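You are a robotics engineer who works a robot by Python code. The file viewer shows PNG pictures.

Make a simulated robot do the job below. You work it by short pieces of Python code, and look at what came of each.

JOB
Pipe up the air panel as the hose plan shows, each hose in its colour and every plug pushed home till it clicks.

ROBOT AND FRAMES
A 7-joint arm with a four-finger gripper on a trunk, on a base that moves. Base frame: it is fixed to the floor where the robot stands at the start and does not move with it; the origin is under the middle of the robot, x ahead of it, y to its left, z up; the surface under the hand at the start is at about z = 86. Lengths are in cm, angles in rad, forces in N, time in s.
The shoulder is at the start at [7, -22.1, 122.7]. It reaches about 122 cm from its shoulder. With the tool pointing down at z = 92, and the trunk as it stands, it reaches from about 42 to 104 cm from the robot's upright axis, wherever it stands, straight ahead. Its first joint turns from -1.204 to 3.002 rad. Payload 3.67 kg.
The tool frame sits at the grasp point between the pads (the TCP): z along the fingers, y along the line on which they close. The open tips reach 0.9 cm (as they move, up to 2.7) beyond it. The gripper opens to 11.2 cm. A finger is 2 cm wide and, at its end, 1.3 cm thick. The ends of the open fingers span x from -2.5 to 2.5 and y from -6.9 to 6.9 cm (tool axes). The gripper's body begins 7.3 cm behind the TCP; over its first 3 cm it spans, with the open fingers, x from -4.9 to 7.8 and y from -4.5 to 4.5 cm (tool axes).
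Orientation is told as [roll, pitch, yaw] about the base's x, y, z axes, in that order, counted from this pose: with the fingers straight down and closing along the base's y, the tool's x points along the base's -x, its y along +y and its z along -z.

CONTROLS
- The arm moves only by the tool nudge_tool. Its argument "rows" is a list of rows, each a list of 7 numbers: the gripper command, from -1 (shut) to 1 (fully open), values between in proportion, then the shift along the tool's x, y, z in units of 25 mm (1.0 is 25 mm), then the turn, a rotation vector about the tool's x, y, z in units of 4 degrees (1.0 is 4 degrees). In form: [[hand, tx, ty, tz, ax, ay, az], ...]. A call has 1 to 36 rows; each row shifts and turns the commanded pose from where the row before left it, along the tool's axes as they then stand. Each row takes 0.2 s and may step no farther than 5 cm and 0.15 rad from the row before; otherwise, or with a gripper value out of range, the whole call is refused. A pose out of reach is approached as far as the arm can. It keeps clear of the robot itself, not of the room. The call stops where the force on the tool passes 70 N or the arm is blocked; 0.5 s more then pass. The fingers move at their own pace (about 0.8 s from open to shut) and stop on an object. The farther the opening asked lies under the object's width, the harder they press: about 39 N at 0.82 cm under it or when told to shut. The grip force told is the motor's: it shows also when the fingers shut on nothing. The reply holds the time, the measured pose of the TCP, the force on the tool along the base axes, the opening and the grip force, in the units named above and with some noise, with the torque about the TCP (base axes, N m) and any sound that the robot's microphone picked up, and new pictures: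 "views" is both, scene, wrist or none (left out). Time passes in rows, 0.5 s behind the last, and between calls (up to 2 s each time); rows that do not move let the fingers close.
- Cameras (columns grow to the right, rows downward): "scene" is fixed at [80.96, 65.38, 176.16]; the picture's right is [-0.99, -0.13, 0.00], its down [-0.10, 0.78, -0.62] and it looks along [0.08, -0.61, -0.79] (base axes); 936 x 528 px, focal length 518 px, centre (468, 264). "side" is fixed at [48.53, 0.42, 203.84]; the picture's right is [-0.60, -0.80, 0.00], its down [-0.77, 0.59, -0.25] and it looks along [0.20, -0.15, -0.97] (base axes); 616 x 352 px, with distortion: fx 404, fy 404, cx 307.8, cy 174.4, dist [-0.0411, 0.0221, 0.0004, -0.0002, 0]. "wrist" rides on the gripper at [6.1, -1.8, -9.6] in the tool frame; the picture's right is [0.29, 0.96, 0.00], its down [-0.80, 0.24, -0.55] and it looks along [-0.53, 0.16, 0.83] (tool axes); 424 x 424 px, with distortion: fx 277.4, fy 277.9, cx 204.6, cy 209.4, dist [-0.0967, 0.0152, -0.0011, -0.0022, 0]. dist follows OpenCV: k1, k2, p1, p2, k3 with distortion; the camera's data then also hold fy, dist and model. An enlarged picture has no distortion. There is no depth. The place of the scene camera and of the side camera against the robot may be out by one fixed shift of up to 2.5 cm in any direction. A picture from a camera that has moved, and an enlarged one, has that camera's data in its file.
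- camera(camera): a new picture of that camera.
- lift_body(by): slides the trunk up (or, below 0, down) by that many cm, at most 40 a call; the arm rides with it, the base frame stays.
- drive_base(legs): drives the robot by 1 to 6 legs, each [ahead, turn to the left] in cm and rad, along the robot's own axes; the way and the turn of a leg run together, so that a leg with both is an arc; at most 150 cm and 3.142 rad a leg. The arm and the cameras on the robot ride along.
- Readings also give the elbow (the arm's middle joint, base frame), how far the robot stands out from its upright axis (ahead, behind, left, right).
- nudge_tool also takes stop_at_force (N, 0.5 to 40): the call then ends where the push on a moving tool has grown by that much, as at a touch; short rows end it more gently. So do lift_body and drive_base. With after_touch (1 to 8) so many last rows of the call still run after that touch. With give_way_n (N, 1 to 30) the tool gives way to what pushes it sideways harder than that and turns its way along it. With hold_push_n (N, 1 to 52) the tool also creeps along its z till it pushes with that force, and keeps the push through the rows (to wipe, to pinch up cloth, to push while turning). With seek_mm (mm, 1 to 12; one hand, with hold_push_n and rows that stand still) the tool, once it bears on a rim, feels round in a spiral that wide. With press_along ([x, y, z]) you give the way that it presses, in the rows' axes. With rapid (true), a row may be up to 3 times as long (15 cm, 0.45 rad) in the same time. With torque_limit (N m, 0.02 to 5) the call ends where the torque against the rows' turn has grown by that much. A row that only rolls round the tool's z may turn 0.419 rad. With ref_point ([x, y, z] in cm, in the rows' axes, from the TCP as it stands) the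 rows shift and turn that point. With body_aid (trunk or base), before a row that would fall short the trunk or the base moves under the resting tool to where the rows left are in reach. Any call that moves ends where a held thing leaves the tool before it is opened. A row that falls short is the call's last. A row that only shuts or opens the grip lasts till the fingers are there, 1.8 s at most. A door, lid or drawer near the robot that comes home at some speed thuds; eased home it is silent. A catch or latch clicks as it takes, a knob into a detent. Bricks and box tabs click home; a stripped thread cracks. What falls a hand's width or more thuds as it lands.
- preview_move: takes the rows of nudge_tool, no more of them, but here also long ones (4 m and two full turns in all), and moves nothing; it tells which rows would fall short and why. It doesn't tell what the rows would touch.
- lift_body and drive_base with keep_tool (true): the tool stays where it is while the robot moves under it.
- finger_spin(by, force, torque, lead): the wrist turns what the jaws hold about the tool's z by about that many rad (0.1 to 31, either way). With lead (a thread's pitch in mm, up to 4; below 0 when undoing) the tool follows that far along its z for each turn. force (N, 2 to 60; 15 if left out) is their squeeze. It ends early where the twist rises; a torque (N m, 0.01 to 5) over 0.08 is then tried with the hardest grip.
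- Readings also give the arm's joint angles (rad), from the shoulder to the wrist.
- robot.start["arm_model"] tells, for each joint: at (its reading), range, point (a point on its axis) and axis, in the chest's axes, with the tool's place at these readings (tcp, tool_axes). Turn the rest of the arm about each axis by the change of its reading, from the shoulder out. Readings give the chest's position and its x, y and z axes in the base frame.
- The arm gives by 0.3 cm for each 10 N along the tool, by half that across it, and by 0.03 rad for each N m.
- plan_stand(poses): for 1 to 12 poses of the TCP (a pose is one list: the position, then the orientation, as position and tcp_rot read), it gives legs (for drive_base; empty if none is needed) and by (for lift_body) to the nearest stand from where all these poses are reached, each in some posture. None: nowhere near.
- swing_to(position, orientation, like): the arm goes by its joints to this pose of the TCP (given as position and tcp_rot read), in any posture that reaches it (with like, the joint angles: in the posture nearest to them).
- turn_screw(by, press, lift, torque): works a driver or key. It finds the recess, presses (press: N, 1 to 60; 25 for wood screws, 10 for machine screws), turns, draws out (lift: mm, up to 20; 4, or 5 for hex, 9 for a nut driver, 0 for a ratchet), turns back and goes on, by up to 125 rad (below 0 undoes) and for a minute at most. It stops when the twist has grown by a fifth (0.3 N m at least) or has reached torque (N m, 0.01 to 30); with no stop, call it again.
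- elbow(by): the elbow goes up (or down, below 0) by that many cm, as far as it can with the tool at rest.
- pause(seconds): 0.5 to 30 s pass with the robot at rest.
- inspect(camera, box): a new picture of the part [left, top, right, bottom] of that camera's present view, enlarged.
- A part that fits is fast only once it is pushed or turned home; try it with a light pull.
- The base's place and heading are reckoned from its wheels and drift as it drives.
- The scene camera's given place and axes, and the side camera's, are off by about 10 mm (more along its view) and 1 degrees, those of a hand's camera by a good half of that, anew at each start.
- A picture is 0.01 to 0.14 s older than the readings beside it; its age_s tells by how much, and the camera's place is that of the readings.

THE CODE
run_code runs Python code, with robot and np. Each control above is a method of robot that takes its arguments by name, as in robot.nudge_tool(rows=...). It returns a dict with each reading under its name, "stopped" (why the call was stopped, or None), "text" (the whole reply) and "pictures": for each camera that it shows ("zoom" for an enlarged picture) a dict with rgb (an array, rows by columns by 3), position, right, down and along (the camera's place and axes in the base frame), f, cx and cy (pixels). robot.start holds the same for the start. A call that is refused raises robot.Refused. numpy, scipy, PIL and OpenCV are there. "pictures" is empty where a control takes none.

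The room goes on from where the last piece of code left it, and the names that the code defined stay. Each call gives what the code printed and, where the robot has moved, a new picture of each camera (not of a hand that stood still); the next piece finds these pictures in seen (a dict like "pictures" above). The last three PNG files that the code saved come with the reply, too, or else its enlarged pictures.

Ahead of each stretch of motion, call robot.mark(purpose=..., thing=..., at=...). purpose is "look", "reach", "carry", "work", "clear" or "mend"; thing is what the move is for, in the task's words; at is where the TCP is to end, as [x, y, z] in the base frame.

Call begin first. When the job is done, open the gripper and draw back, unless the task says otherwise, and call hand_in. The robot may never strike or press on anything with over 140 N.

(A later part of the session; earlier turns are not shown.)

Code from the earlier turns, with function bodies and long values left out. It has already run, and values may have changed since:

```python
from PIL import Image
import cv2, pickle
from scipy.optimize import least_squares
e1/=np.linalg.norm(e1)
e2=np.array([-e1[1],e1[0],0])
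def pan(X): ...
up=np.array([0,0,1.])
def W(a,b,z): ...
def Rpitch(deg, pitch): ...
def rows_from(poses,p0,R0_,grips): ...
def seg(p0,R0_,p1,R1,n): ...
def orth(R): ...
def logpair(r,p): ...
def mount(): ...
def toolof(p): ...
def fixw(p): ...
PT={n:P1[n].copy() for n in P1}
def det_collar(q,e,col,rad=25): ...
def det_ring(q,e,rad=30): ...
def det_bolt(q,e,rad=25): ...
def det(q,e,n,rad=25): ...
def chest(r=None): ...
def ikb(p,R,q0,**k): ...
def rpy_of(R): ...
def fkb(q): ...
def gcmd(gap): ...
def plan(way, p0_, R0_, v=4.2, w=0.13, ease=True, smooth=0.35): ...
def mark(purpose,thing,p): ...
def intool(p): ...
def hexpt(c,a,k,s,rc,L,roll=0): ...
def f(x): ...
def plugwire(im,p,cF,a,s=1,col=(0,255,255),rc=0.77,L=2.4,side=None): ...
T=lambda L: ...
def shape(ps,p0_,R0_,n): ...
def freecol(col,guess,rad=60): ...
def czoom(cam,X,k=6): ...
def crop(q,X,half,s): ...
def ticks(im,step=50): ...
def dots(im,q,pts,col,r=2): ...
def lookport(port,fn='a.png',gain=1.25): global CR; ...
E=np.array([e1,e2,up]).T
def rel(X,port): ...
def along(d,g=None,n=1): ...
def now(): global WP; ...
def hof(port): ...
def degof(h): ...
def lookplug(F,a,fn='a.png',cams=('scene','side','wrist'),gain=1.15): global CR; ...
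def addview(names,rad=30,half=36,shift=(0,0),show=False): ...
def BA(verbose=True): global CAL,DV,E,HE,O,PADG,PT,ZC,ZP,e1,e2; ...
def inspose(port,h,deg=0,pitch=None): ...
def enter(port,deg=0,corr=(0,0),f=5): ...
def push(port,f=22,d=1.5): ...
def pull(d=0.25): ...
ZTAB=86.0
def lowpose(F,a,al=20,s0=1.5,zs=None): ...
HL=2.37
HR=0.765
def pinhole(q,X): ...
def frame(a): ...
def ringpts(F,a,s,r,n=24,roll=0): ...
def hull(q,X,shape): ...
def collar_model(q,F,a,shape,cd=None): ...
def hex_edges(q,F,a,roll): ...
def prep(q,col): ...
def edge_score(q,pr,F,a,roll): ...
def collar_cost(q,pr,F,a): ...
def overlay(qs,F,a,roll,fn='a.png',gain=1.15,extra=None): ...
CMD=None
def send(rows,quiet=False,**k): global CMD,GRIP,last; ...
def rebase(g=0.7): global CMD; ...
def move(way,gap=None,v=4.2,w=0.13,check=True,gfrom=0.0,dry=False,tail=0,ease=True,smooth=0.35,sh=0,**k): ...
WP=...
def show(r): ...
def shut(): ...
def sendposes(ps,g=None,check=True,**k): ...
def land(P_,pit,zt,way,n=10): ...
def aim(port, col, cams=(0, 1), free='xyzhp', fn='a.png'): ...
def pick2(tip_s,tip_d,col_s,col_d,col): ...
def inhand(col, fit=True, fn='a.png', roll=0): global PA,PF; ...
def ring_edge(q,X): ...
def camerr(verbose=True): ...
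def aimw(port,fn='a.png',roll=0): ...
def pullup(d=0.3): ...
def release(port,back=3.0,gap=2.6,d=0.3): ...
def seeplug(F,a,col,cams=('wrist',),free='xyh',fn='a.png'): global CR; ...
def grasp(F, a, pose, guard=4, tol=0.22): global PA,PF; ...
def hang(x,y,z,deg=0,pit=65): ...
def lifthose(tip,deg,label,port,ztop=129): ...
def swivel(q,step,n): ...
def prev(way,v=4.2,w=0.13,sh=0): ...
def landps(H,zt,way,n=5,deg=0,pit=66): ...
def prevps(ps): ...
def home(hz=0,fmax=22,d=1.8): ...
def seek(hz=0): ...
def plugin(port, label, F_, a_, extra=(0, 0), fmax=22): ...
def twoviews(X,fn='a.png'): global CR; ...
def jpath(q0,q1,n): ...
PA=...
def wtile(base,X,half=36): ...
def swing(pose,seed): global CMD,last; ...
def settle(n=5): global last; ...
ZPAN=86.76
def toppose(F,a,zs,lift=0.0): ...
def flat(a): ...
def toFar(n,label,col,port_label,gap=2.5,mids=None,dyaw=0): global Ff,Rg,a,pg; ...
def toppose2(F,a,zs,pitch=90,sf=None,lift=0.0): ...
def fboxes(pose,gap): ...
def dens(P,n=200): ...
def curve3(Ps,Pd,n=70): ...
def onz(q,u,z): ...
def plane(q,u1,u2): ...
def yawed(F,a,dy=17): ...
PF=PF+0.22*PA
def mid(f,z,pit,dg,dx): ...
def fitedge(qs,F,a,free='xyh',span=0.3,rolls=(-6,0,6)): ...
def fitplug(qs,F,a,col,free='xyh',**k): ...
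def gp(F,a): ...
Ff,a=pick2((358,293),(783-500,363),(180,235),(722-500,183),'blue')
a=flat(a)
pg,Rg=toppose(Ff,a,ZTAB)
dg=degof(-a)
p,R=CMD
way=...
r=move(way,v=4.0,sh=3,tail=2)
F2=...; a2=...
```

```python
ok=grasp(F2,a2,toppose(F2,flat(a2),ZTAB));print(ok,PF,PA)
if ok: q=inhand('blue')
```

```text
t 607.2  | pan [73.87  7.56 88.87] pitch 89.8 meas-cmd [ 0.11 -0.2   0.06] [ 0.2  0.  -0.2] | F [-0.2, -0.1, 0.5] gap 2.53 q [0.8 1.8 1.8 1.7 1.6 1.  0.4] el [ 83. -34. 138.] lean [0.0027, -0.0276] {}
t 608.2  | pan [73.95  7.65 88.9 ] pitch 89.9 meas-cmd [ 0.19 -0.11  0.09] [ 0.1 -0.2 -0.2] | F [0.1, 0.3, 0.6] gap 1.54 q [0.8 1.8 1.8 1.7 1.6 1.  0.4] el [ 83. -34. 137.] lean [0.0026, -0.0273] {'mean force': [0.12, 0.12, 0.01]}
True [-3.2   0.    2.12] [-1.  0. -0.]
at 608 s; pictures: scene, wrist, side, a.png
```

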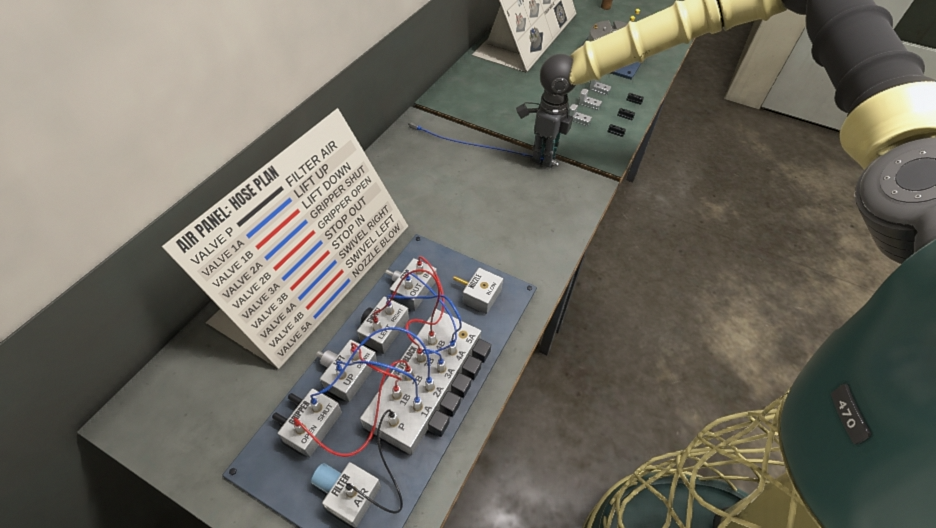

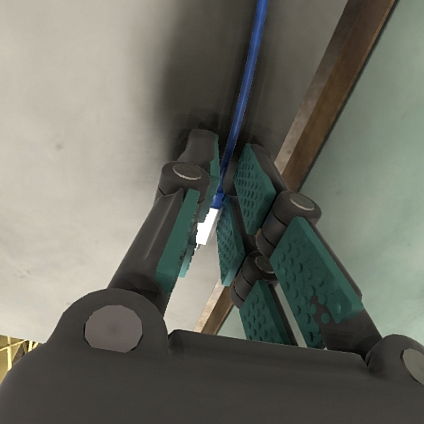

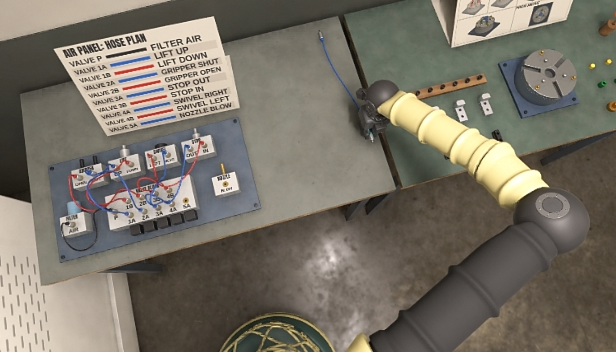

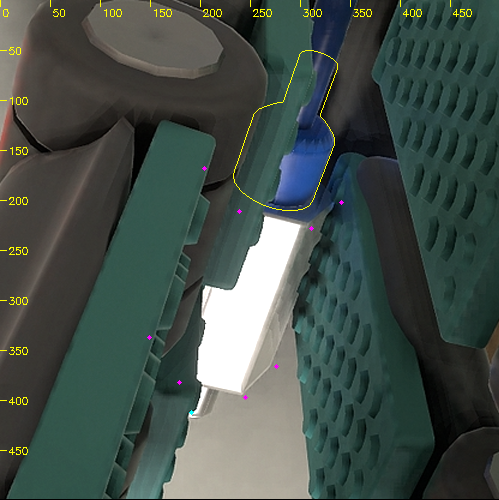

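```python
PF[2]+=0.08
p,R=CMD
mark('carry','blue hose to valve 5A',inspose('5A',0,15)[0])
way=[(p+4.5*up-0.5*e1,R),(W(65,11,98),Rpitch(0,84)),(W(48,11,100),Rpitch(3,60)),(W(33,6.5,101),Rpitch(10,34)),(W(22,-0.5,100.3),Rpitch(15,13)),inspose('5A',4,15,3),inspose('5A',2.4,15)]
r=move(way,v=3.3,w=0.12,sh=2,tail=2)
if r: F_,a_=aimw('5A')
```

```text
t 614.0  | pan [16.55 -2.12 96.69] pitch -0.0 meas-cmd [-0.02  0.    0.11] [ 0.  -0.1 -0.2] | F [-0.3, -1.2, -0.3] gap 1.48 q [ 0.6  1.1  1.7  2.3 -0.8  1.5  1.8] el [ 68. -19. 111.] lean [0.0001, -0.0006] {'mean force': [0.05, 0.17, -0.4]}
[('SW_LEFT', 23), ('5A', 23), ('4A', 16), ('LIFT_DOWN', 25), ('3B', 25), ('3A', 32), ('LIFT_UP', 19), ('2B', 17), ('2A', 32), ('1B', 10), ('GR_SHUT', 26)] rms 0.17 mean 0.02
face-port [ 0.17 -0.03  2.43] by cam [ 0.02 -0.01  2.42] by cmd [-0.  -0.   2.4]
at 614 s; pictures: scene, wrist, side, a.png
```

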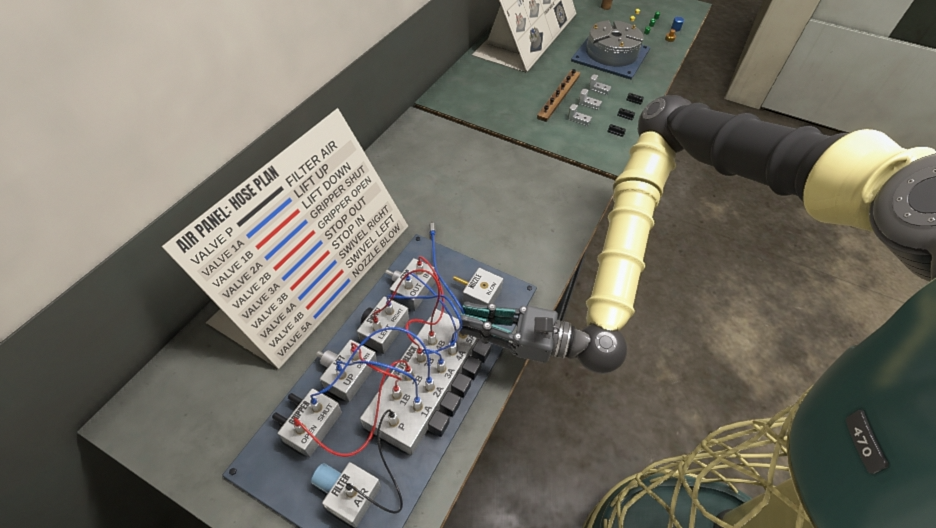

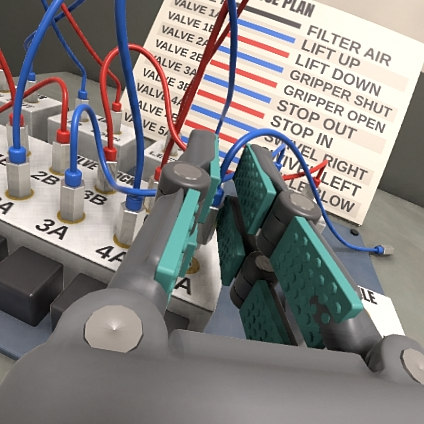

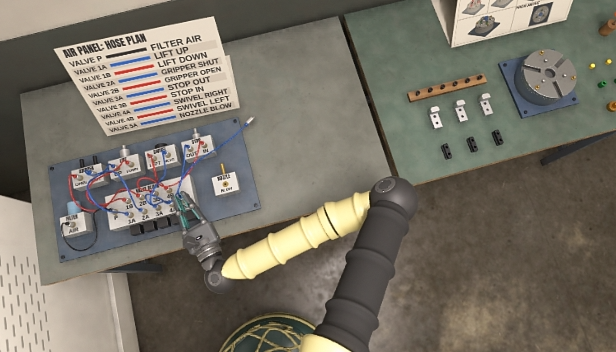

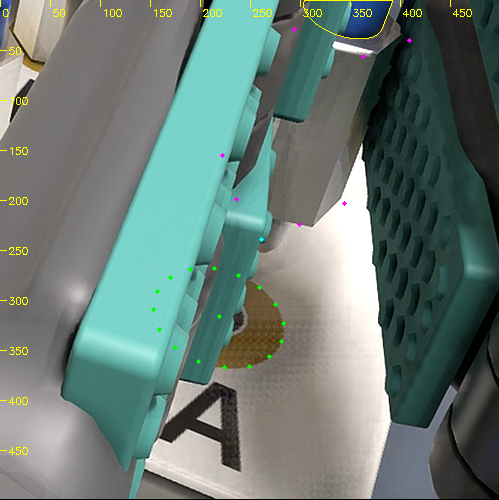

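```python
X=W(38,21,87)
CR=[crop(czoom('scene',X),X,200,2),crop(czoom('side',X),X,160,2.5)];ims=[c['rgb'].copy() for c in CR];[ticks(i) for i in ims]
Image.fromarray(np.hstack(ims)).save('b.png')
```

```text
at 614 s; pictures: b.png
```

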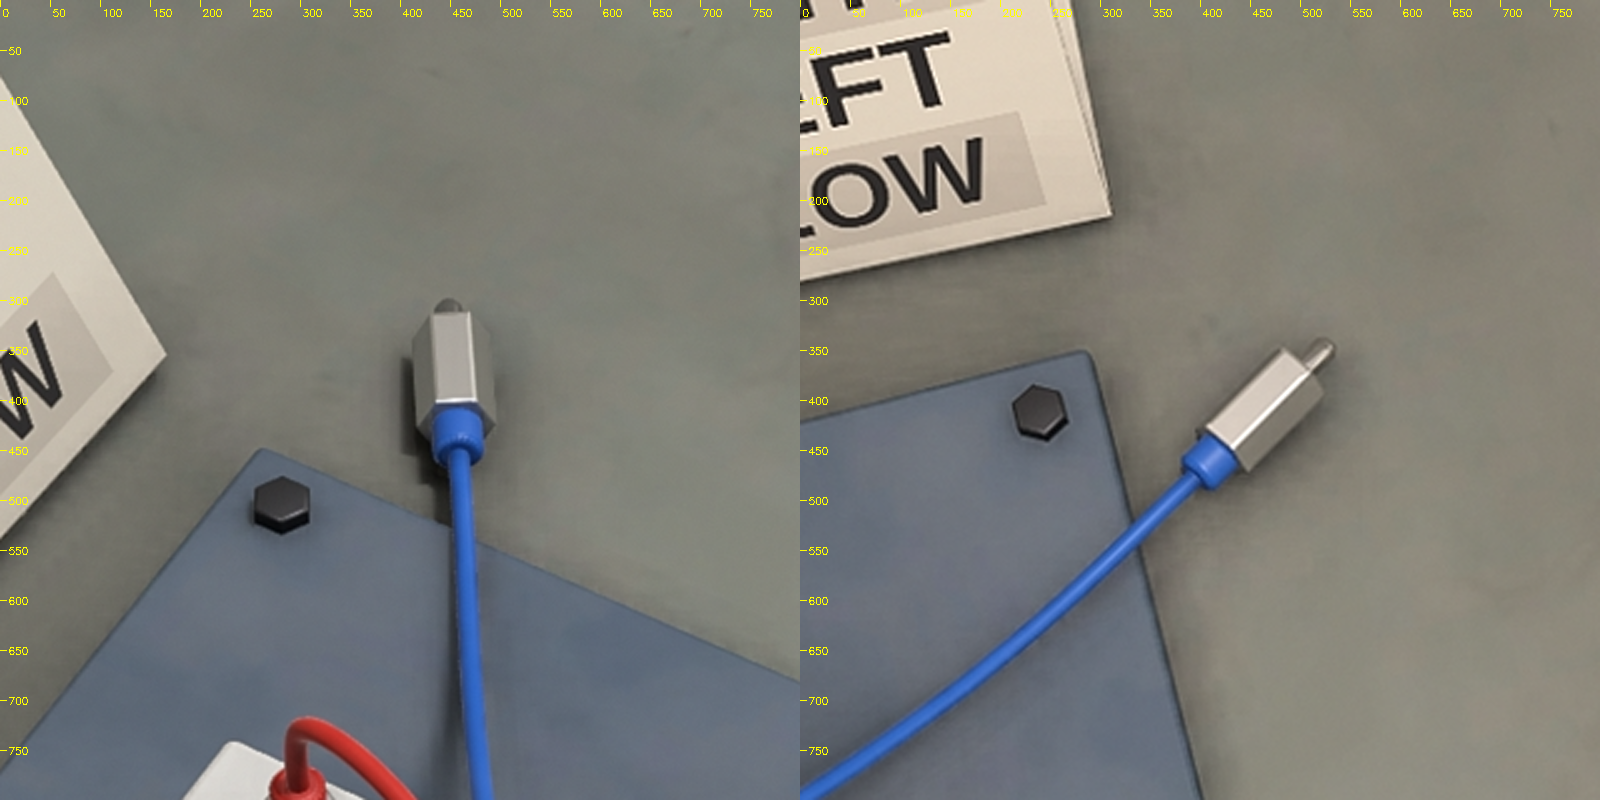

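```python
F5,a5=F_.copy(),a_.copy()
edge=[pan(onz(CR[1],u,ZPAN)) for u in ((290,352),(400,795))];print(edge)
Ff,a=pick2((448,303),(531,341),(459,448),(395,473),'blue')
for pit in (90,80,75):
    P_=toppose2(Ff,flat(a),ZTAB,pit,0.6);print(pit,[[pan(x).round(1).tolist() for x in b] for b in fboxes(P_,2.4)[::2]])
```

```text
[array([36.005, 22.748, 86.76 ]), array([35.99 , 12.676, 86.76 ])]
len 4.12 [0.01 0.01 0.01 0.01]
fit: shift [ 0.38 -0.01 -0.14  0.03  0.25] roll 0 collar [0.2, 0.05] edges [0.98, 1.04]
[40.132 21.206 86.588] pin heading -56.3 dip 4.7
90 [[[40.3, 19.9, 86.2], [38.6, 18.8, 86.2], [39.4, 17.7, 86.2], [41.0, 18.8, 86.2]], [[37.8, 18.2, 86.2], [36.1, 17.1, 86.2], [36.9, 16.0, 86.2], [38.5, 17.1, 86.2]], [[39.0, 21.9, 86.2], [37.3, 20.8, 86.2], [36.6, 21.8, 86.2], [38.2, 23.0, 86.2]], [[36.5, 20.2, 86.2], [34.8, 19.1, 86.2], [34.1, 20.2, 86.2], [35.7, 21.3, 86.2]]]
80 [[[40.3, 19.9, 86.2], [38.7, 18.8, 86.5], [39.4, 17.7, 86.5], [41.0, 18.8, 86.2]], [[37.8, 18.2, 86.7], [36.2, 17.1, 87.1], [36.9, 16.1, 87.1], [38.6, 17.2, 86.7]], [[39.0, 21.9, 86.2], [37.3, 20.8, 86.5], [36.6, 21.9, 86.5], [38.2, 23.0, 86.2]], [[36.5, 20.2, 86.7], [34.9, 19.1, 87.1], [34.1, 20.2, 87.1], [35.8, 21.3, 86.7]]]
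75 [[[40.3, 19.9, 86.2], [38.7, 18.8, 86.7], [39.4, 17.7, 86.7], [41.0, 18.8, 86.2]], [[37.9, 18.3, 87.0], [36.3, 17.2, 87.5], [37.0, 16.1, 87.5], [38.6, 17.2, 87.0]], [[39.0, 21.9, 86.2], [37.4, 20.8, 86.7], [36.6, 21.9, 86.7], [38.2, 23.0, 86.2]], [[36.6, 20.3, 87.0], [35.0, 19.2, 87.5], [34.2, 20.3, 87.5], [35.8, 21.3, 87.0]]]
at 614 s; pictures: a.png
```

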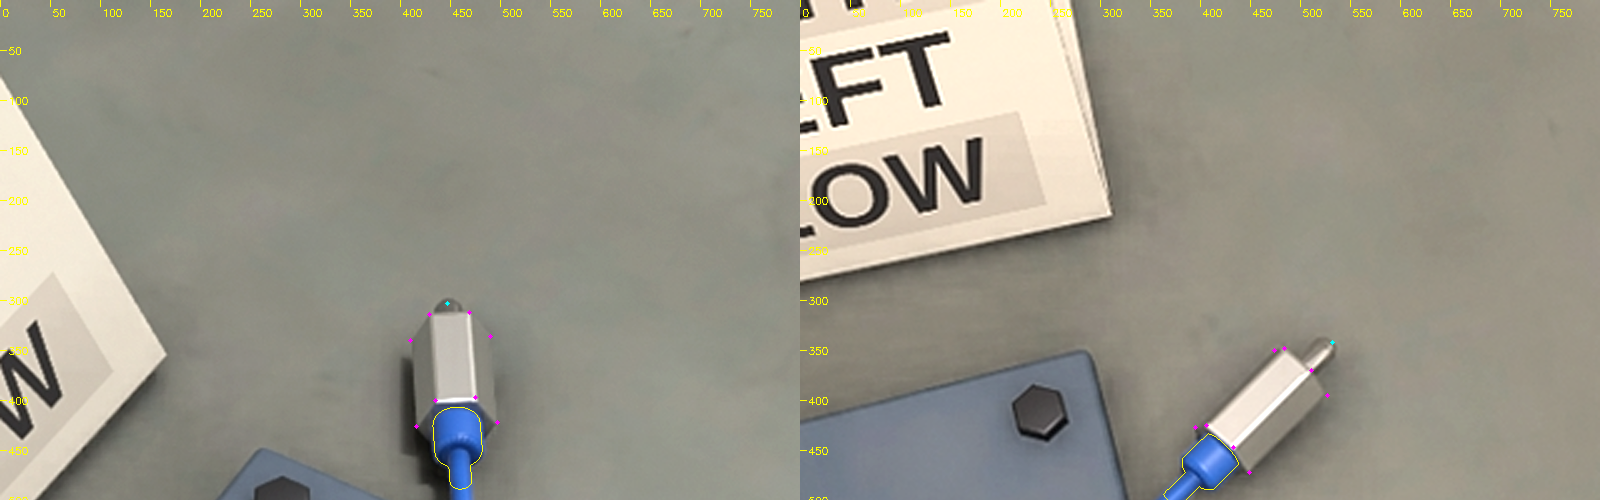

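```python
print(plugin('5A','valve 5A',F5,a5,extra=(0.04,-0.04))); twoviews(W(39.2,20.6,86.8))
```

```text
t 616.1 stopped in row 8: the force on the tool chang | pan [16.47 -2.1  94.89] pitch -0.3 meas-cmd [0. 0. 0.] [ 0.1  0.1 -0.1] | F [0.2, 0.7, -1.8] gap 1.48 q [ 0.6  1.1  1.7  2.2 -0.9  1.5  1.9] el [ 67. -18. 110.] lean [0.0002, -0.0004] {}
h at first touch 0.62
t 619.2 stopped in row 12: the force on the tool chan | pan [16.48 -2.14 93.95] pitch -0.9 meas-cmd [0. 0. 0.] [ 0.3  0.1 -0. ] | F [1.7, 0.3, -2.0] gap 1.48 q [ 0.6  1.1  1.6  2.2 -0.9  1.5  1.9] el [ 67. -18. 110.] lean [0.0, -0.0004] {'heard': 'snap'}
h -0.31
t 620.3  | pan [16.42 -2.08 94.08] pitch 0.1 meas-cmd [-0.06  0.06 -0.13] [-0.6 -0.2  0. ] | F [2.2, -0.4, -6.7] gap 1.48 q [ 0.6  1.1  1.6  2.2 -0.9  1.5  1.9] el [ 67. -18. 111.] lean [0.0008, -0.0007] {'mean force': [2.37, 0.5, -6.01]}
pull [2.37, 0.5, -6.01] h -0.19
True
at 620 s; pictures: scene, wrist, side, a.png
```

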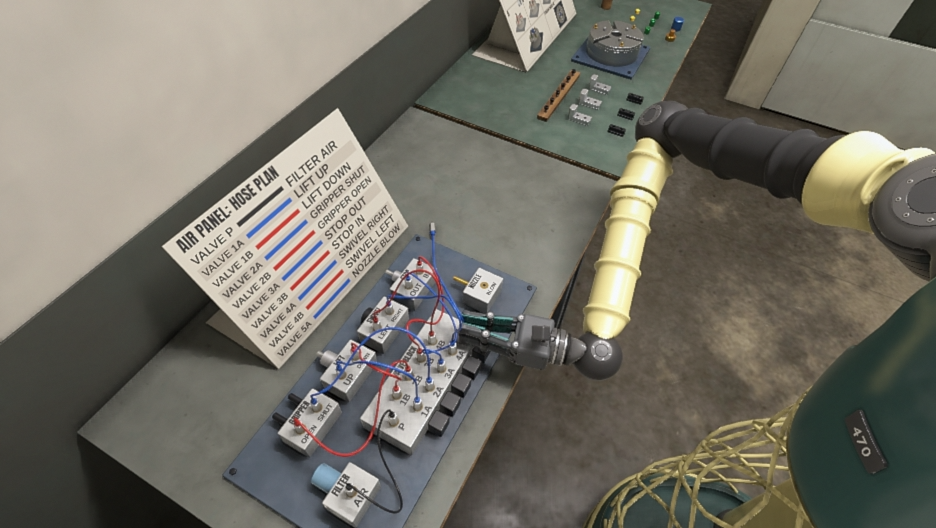

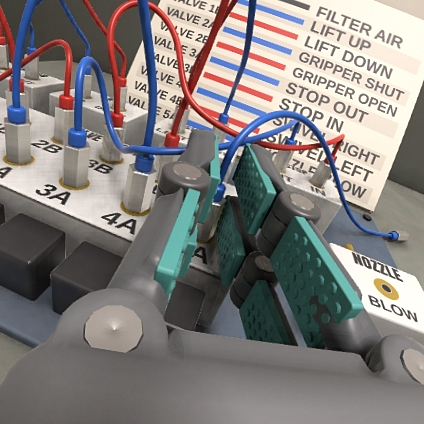

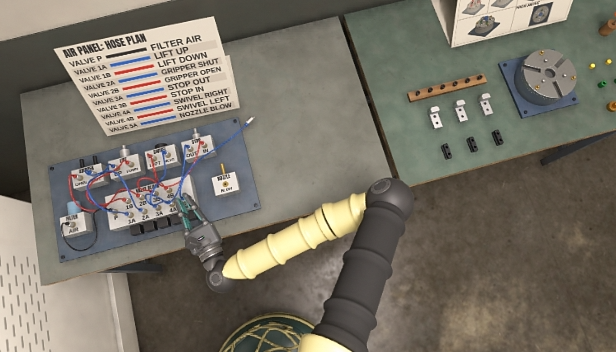

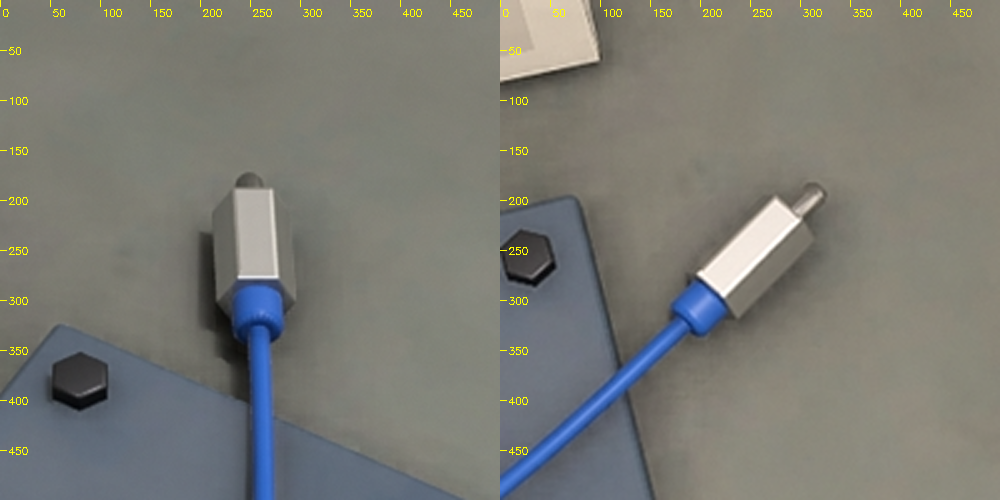

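```python
Ff,a=pick2((249,176),(821-500,187),(259,322),(686-500,318),'blue')
Ff=Ff+0.1*up
def gp(F,a): return toppose2(F,flat(a),ZTAB,78,0.72,-0.03)
pg,Rg=gp(Ff,a);dg=degof(-a)
release('valve 5A',gap=2.4);p,R=CMD
mark('reach','free plug of the last blue hose',pg)
way=[(p-R[:,2]*2.6+1.2*up,R),(W(26,-2,99.5),Rpitch(30,20)),(W(36,7,100.5),Rpitch(74,52)),(pg+8.5*up-1.0*e2,Rpitch(0.95*dg,76)),(pg+3.5*up,Rg)]
r=move(way,v=4.0,w=0.135,sh=2,tail=2)
if r:
    settle(2);F2,a2=seeplug(Ff,a,'blue',fn='b.png')
```

```text
len 4.07 [0.   0.   0.01 0.01]
fit: shift [ 0.32 -0.03 -0.19 -0.04  0.32] roll -5 collar [0.21, 0.07] edges [1.0, 0.99]
[40.139 21.17  86.613] pin heading -56.2 dip 3.4
t 621.4  | pan [16.36 -2.26 93.9 ] pitch 0.1 meas-cmd [-0.12 -0.12 -0.  ] [-0.6 -0.2 -0. ] | F [-0.4, 0.1, 0.6] gap 2.44 q [ 0.6  1.1  1.6  2.2 -0.9  1.5  1.9] el [ 67. -18. 111.] lean [0.0002, -0.0005] {'mean force': [0.14, 0.36, -0.54]}
t 626.7  | pan [38.17 19.84 92.63] pitch 78.1 meas-cmd [ 0.2   0.13 -0.12] [ 0.1 -0.1  0.1] | F [0.4, 0.3, -0.3] gap 2.44 q [ 0.9  1.2  2.   1.5  1.6  1.4 -1.5] el [ 70. -16. 122.] lean [0.0005, -0.0009] {'mean force': [0.19, -0.01, -0.76]}
lean -0.0009 [38.14 19.78 92.64]
fit: shift [-0.05  0.08  0.    0.12  0.  ] roll -3 collar [0.08] edges [0.63]
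[40.16 21.05 86.72] pin heading -56.9 dip 3.4
at 627 s; pictures: scene, wrist, side, a.png, b.png
```

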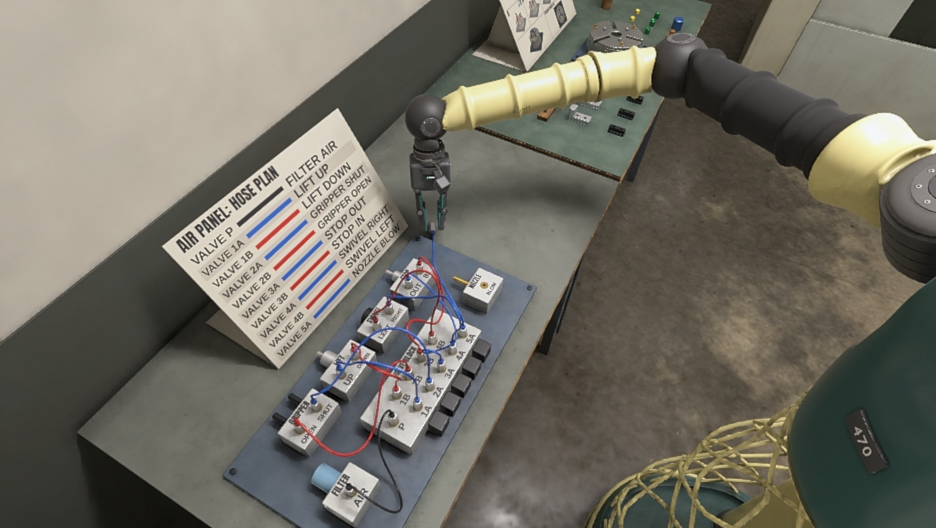

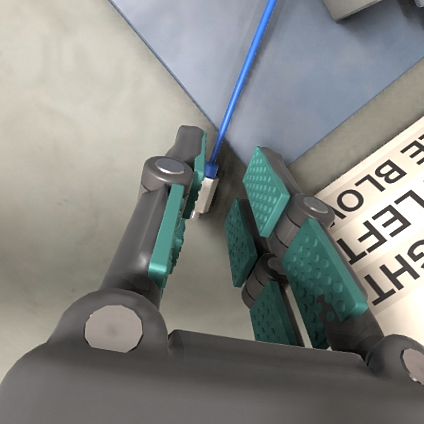

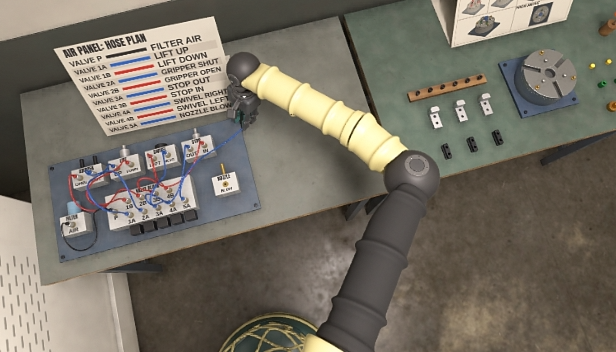

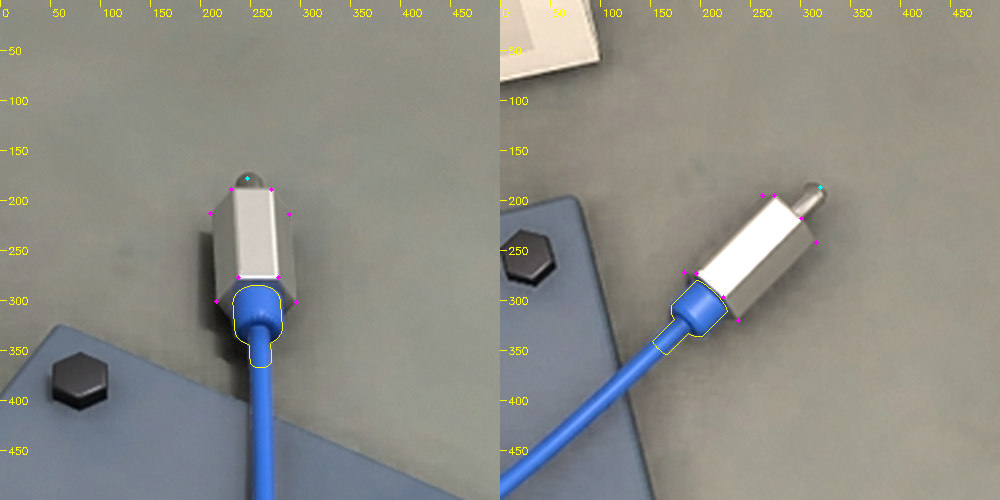

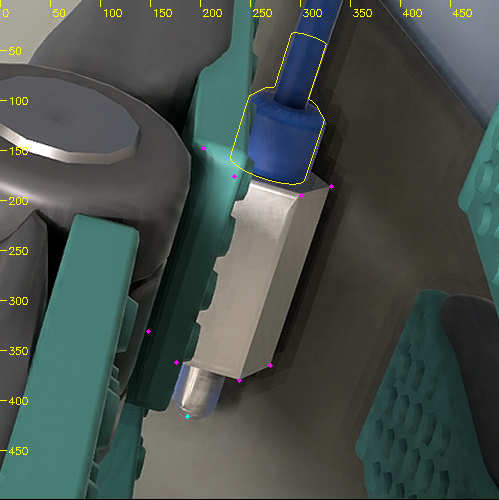

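```python
ok=grasp(F2,a2,toppose2(F2,flat(a2),ZTAB,77,1.0,-0.02));print(ok,PF,PA)
if ok: q=inhand('blue')
```

```text
t 629.0  | pan [37.65 19.51 89.34] pitch 76.9 meas-cmd [ 0.11  0.2  -0.01] [0.  0.1 0.3] | F [1.0, 0.0, 0.4] gap 2.44 q [ 0.9  1.2  2.   1.5  1.6  1.4 -1.5] el [ 70. -16. 121.] lean [0.0005, -0.0008] {}
t 630.2  | pan [37.74 19.47 89.32] pitch 76.8 meas-cmd [ 0.2   0.15 -0.03] [-0.   0.2  0.2] | F [-0.3, 0.4, -0.2] gap 1.51 q [ 0.9  1.2  2.   1.5  1.6  1.4 -1.5] el [ 70. -16. 121.] lean [0.0004, -0.0008] {'mean force': [-0.03, -0.13, 0.55]}
True [-3.354  0.     1.873] [-0.986  0.    -0.167]
at 630 s; pictures: scene, wrist, side, a.png
```

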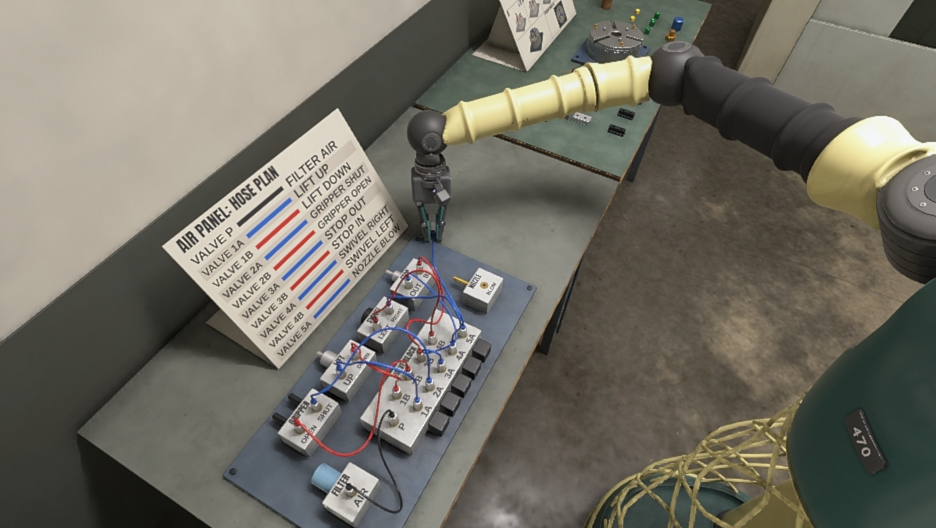

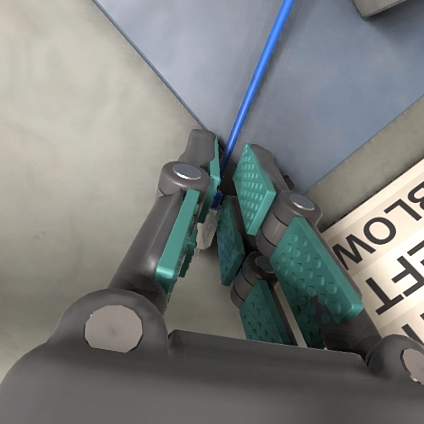

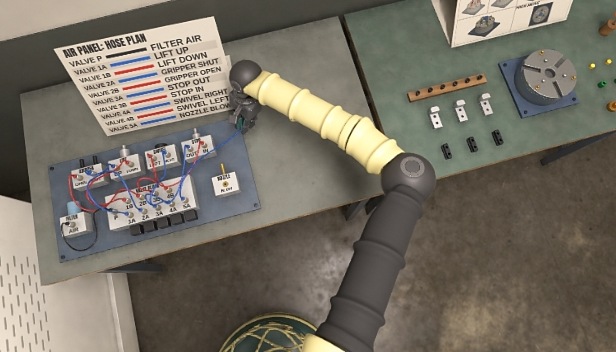

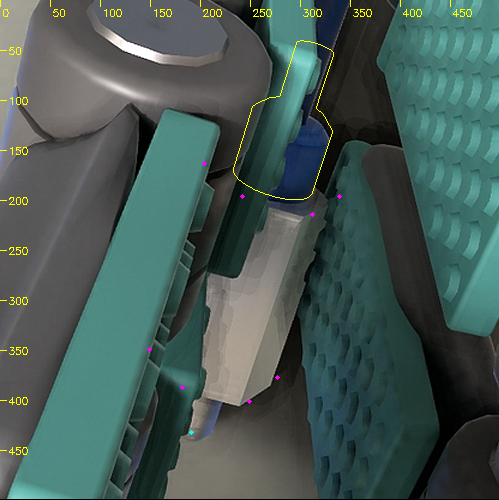

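```python
p,R=CMD
mark('carry','blue hose to NOZZLE BLOW',inspose('NOZZLE',0,8,-7.5)[0])
way=[(p+4*up+1.5*flat(R[:,0]),R),(W(35,11.5,99),Rpitch(92,58)),(W(32,4,100.5),Rpitch(45,28)),inspose('NOZZLE',5,12,0),inspose('NOZZLE',2.4,8,-7.5)]
r=move(way,v=3.4,w=0.13,tail=1)
if r: F_,a_=aimw('NOZZLE')
```

```text
t 636.1  | pan [28.49 -0.49 96.46] pitch -7.5 meas-cmd [0.15 0.08 0.01] [ 0.1 -0.  -0.1] | F [-0.7, 0.1, 0.0] gap 1.33 q [ 1.1  1.2  1.1  2.2 -0.9  1.7  2.1] el [ 70. -15. 122.] lean [0.0002, -0.0007] {}
[('NOZZLE', 23), ('STOP_OUT', 33), ('SW_RIGHT', 36), ('SW_LEFT', 30)] rms 0.08 mean 0.03
face-port [0.24 0.05 2.37] by cam [0.23 0.08 2.45] by cmd [-0.  -0.   2.4]
at 636 s; pictures: scene, wrist, side, a.png
```

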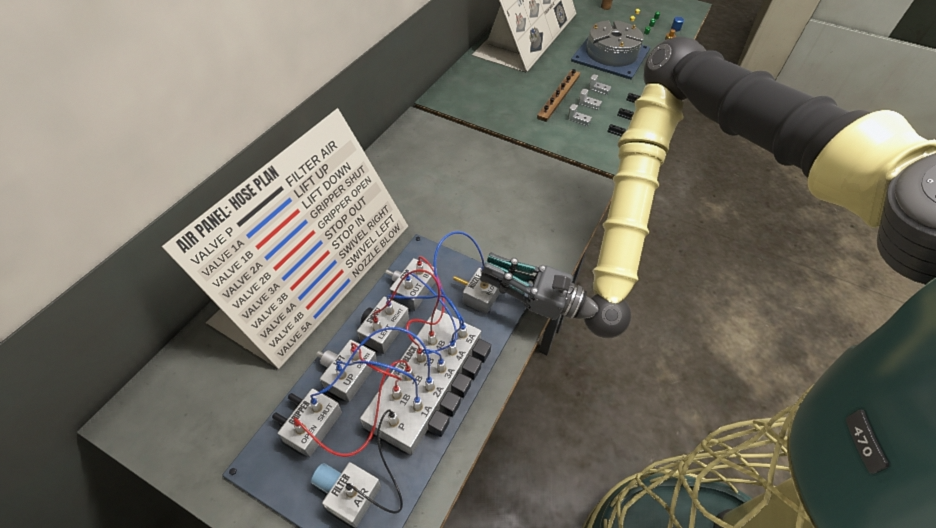

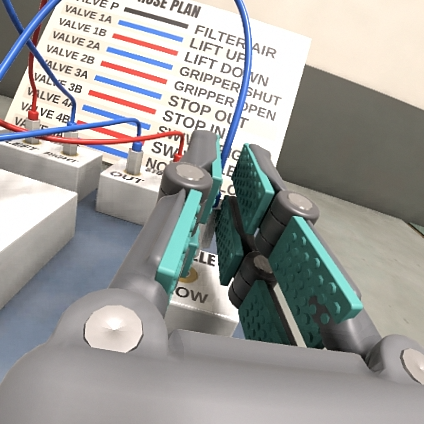

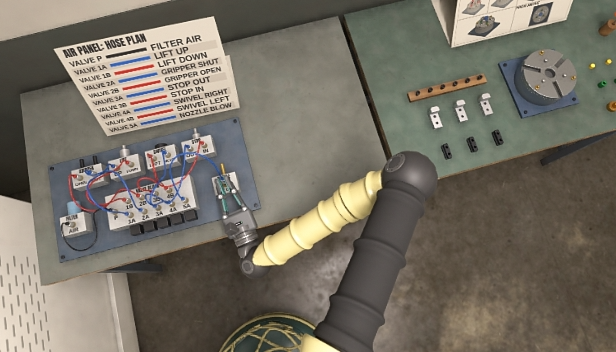

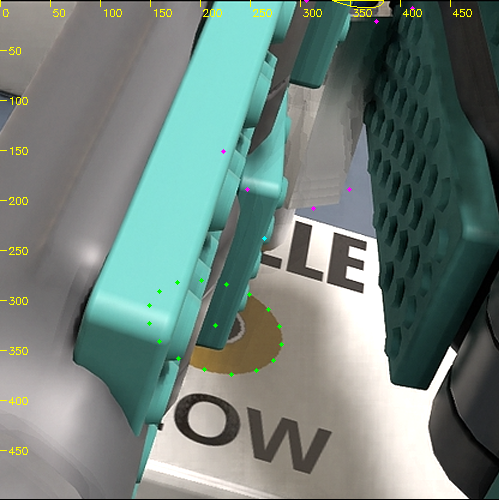

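```python
pt,Rt,ns=camerr();pc,Rc=toolof(WP);Fc=pc+Rc@PF;ac=Rc@PA;X=Fc-0.8*ac
q=crop(fixw(wtile(WP,X,52)),X,208,1.2)
b_,c_=frame(ac);rl0=np.arctan2(Rc[:,1]@c_,Rc[:,1]@b_)+np.radians(30)
overlay([q],Fc,ac,rl0,'a.png',gain=1.0)
Fx,ax=aim('NOZZLE','blue',cams=(1,),free='yz',fn='b.png') if False else (None,None)
X=F_-1.5*a_;Q=[crop(czoom('scene',X),X,100,2.5),crop(czoom('side',X),X,83,3)];overlay(Q,F_,a_,rl0,'b.png',extra=[PT['NOZZLE']])
```

```text
[('NOZZLE', 23), ('STOP_OUT', 33), ('SW_RIGHT', 35), ('SW_LEFT', 30)] rms 0.08 mean 0.03
at 636 s; pictures: a.png, b.png
```

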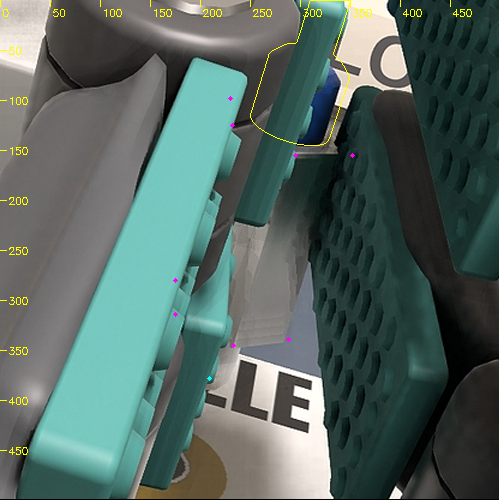

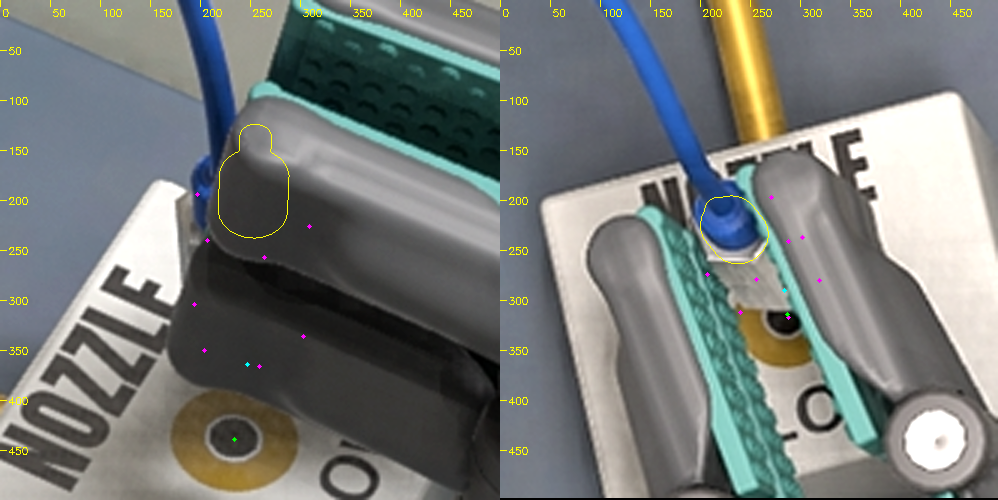

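```python
X=F_-1.3*a_
Q3=[crop(czoom('scene',X),X,75,4),crop(czoom('side',X),X,60,5),crop(fixw(wtile(WP,Fc-0.8*ac,52)),Fc-0.8*ac,200,1.5)]
ims=[np.clip(255*(q['rgb']/255.)**0.75,0,255).astype(np.uint8) for q in Q3];[ticks(i) for i in ims]
Image.fromarray(np.hstack(ims)).save('a.png')
```

```text
at 636 s; pictures: a.png
```

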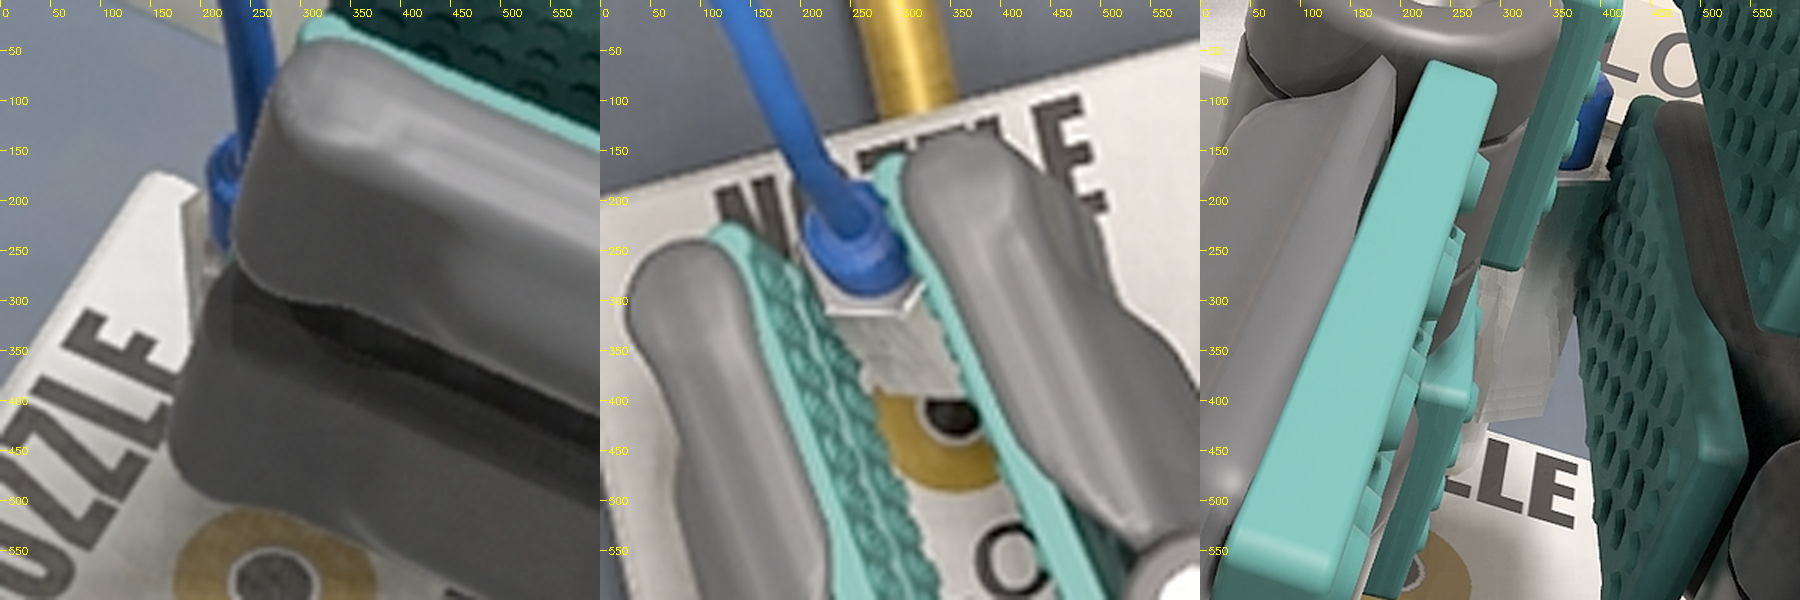

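```python
def hexv(Ft,al,k,rear):
    at=np.array([-np.cos(al),0,-np.sin(al)]);w=np.array([np.sin(al),0,-np.cos(al)]);y=np.array([0,1.,0]);t=np.radians(60*k)
    return Ft-at*(HL if rear else 0)+HR*(np.cos(t)*w-np.sin(t)*y)
obs_=[(1,0,1,(305,315)),(1,1,1,(228,312)),(1,1,0,(272,392)),(1,0,0,(350,396)),(0,3,1,(183,205)),(2,0,0,(278,423)),(2,5,0,(343,415))]
def res(x):
    Ft=np.array([x[0],0,x[1]]);r=[]
    for cam,k,rear,u in obs_:
        v=hexv(Ft,x[2],k,rear);Xw=(pc+Rc@v) if cam==2 else (pt+x[3]*Rt[:,1]+Rt@v)
        r+=list(pinhole(Q3[cam],[Xw])[0]-u)
    v=hexv(Ft,x[2],5,1);r.append(pinhole(Q3[2],[pc+Rc@v])[0][1]-181)
    return np.array(r)
s=least_squares(res,[PF[0],PF[2],np.radians(9.6),0]);print(s.x[[0,1,3]].round(2),np.degrees(s.x[2]).round(1),s.fun.round(0),PF)
Ft=np.array([s.x[0],0,s.x[1]]);at=np.array([-np.cos(s.x[2]),0,-np.sin(s.x[2])])
Fw=pt+s.x[3]*Rt[:,1]+Rt@Ft;aw=Rt@at
print(((Fw-PT['NOZZLE'])@E).round(2),((Fw+0.97*aw-PT['NOZZLE'])@E).round(2),np.degrees((aw@E)[:2]).round(1))
ims=[]
for i,q in enumerate(Q3):
    im=np.clip(255*(q['rgb']/255.)**0.75,0,255).astype(np.uint8)
    P_=[hexv(Ft,s.x[2],k,r_) for k in range(6) for r_ in (0,1)]+[Ft+0.97*at]
    P_=[(pc+Rc@v) if i==2 else (pt+s.x[3]*Rt[:,1]+Rt@v) for v in P_]
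    for u in pinhole(q,P_): cv2.circle(im,(int(u[0]),int(u[1])),3,(255,0,255),-1)
    ims.append(im)
Image.fromarray(np.hstack(ims)).save('a.png')
```

```text
[-3.55  2.01  0.  ] 12.7 [-5.  6. -9.  1.  7. -3.  7.  1. -3. -4. -3. -2. -1.  0.  2.] [-3.354  0.     1.873]
[0.22 0.21 2.2 ] [0.23 0.13 1.23] [ 0.8 -5.1]
at 636 s; pictures: a.png
```

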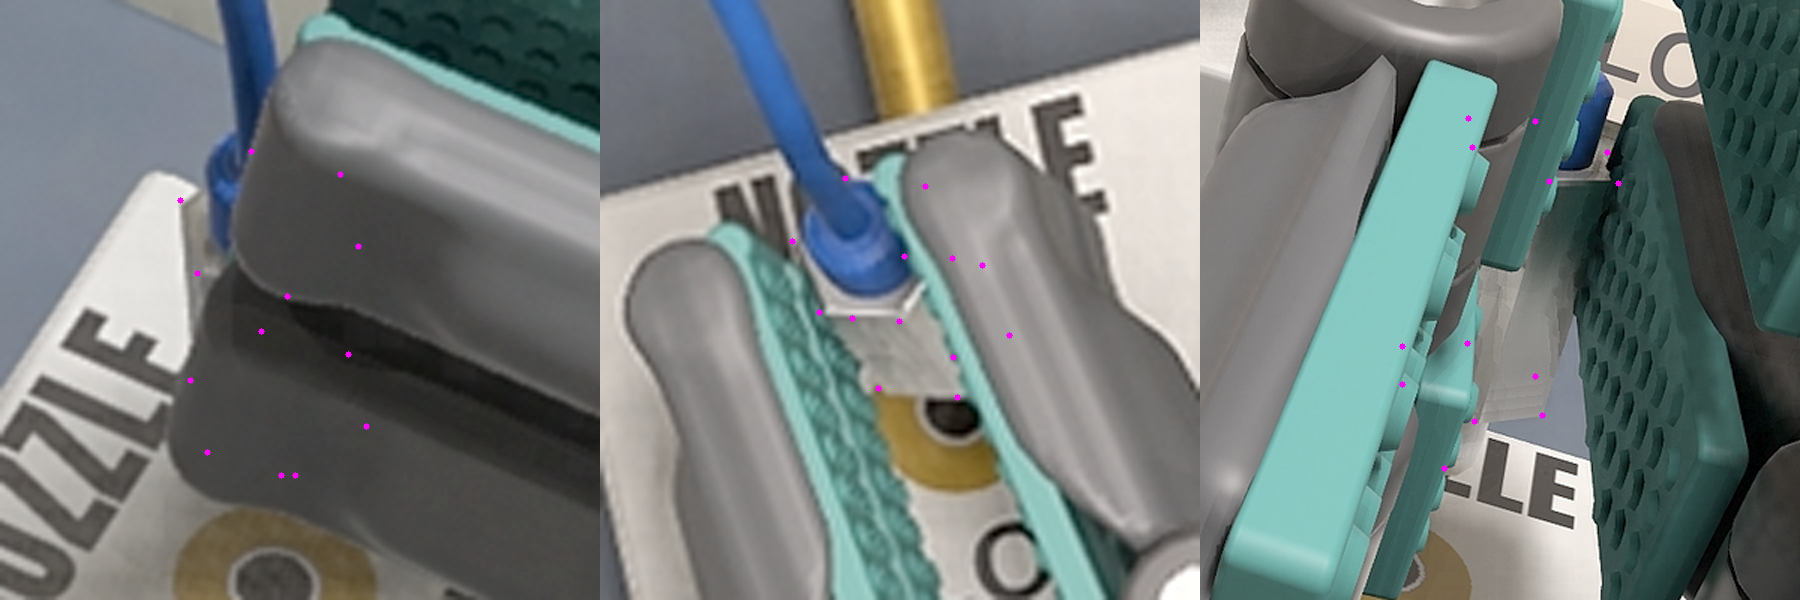

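```python
p,R=CMD;m0=now()[0]
R2=R@Rpitch(8,-7.5).T@Rpitch(8,-10.5)
tipt=Ft+0.6*at;tipw=Fw+0.6*aw;d=PT['NOZZLE']-tipw;d[2]=0;h0=Fw[2]-PT['NOZZLE'][2]
p2=p+R@tipt-R2@tipt+d;dz=(p2-p)[2]
mark('work','plug into NOZZLE BLOW',p2-h0*up)
A_=p2-(h0-1.5)*up;B_=p2-(h0+0.2)*up
ps=seg(p,R,A_,R2,3)+seg(A_,R2,B_,R2,9);print(prevps(ps))
send(rows_from(ps,p,R,[-1]*12),stop_at_force=5)
hz=h0-m0[2]-dz;h=hz+now()[0][2];print('h at first touch %.2f'%h)
if h<=1.2: print(home(hz,22) if h<0.85 else seek(hz))
```

```text
every row is in reach
t 638.6 stopped in row 10: the force on the tool chan | pan [28.23 -0.79 94.75] pitch -10.3 meas-cmd [0. 0. 0.] [-0.1 -0.1 -0.1] | F [0.9, -1.6, -1.9] gap 1.33 q [ 1.1  1.2  1.   2.2 -1.   1.8  2.2] el [ 69. -15. 120.] lean [0.0003, -0.0007] {}
h at first touch 0.61
t 641.4 stopped in row 12: the force on the tool chan | pan [28.23 -0.97 94.05] pitch -11.4 meas-cmd [0. 0. 0.] [ 0.5  0.1 -0. ] | F [-4.0, -0.9, 3.7] gap 1.33 q [ 1.1  1.2  1.   2.2 -1.   1.8  2.2] el [ 68. -15. 119.] lean [-0.0004, -0.0004] {'heard': 'snap'}
h -0.09
t 642.8  | pan [28.28 -0.69 94.15] pitch -9.8 meas-cmd [ 0.05  0.29 -0.34] [-1.1 -0.1  0.1] | F [-1.0, 0.2, -10.0] gap 1.33 q [ 1.1  1.2  1.   2.2 -0.9  1.8  2.2] el [ 68. -15. 120.] lean [0.0008, -0.001] {'mean force': [0.28, -0.37, -10.22]}
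pull [0.28, -0.37, -10.22] h 0.01
True
at 643 s; pictures: scene, wrist, side
```

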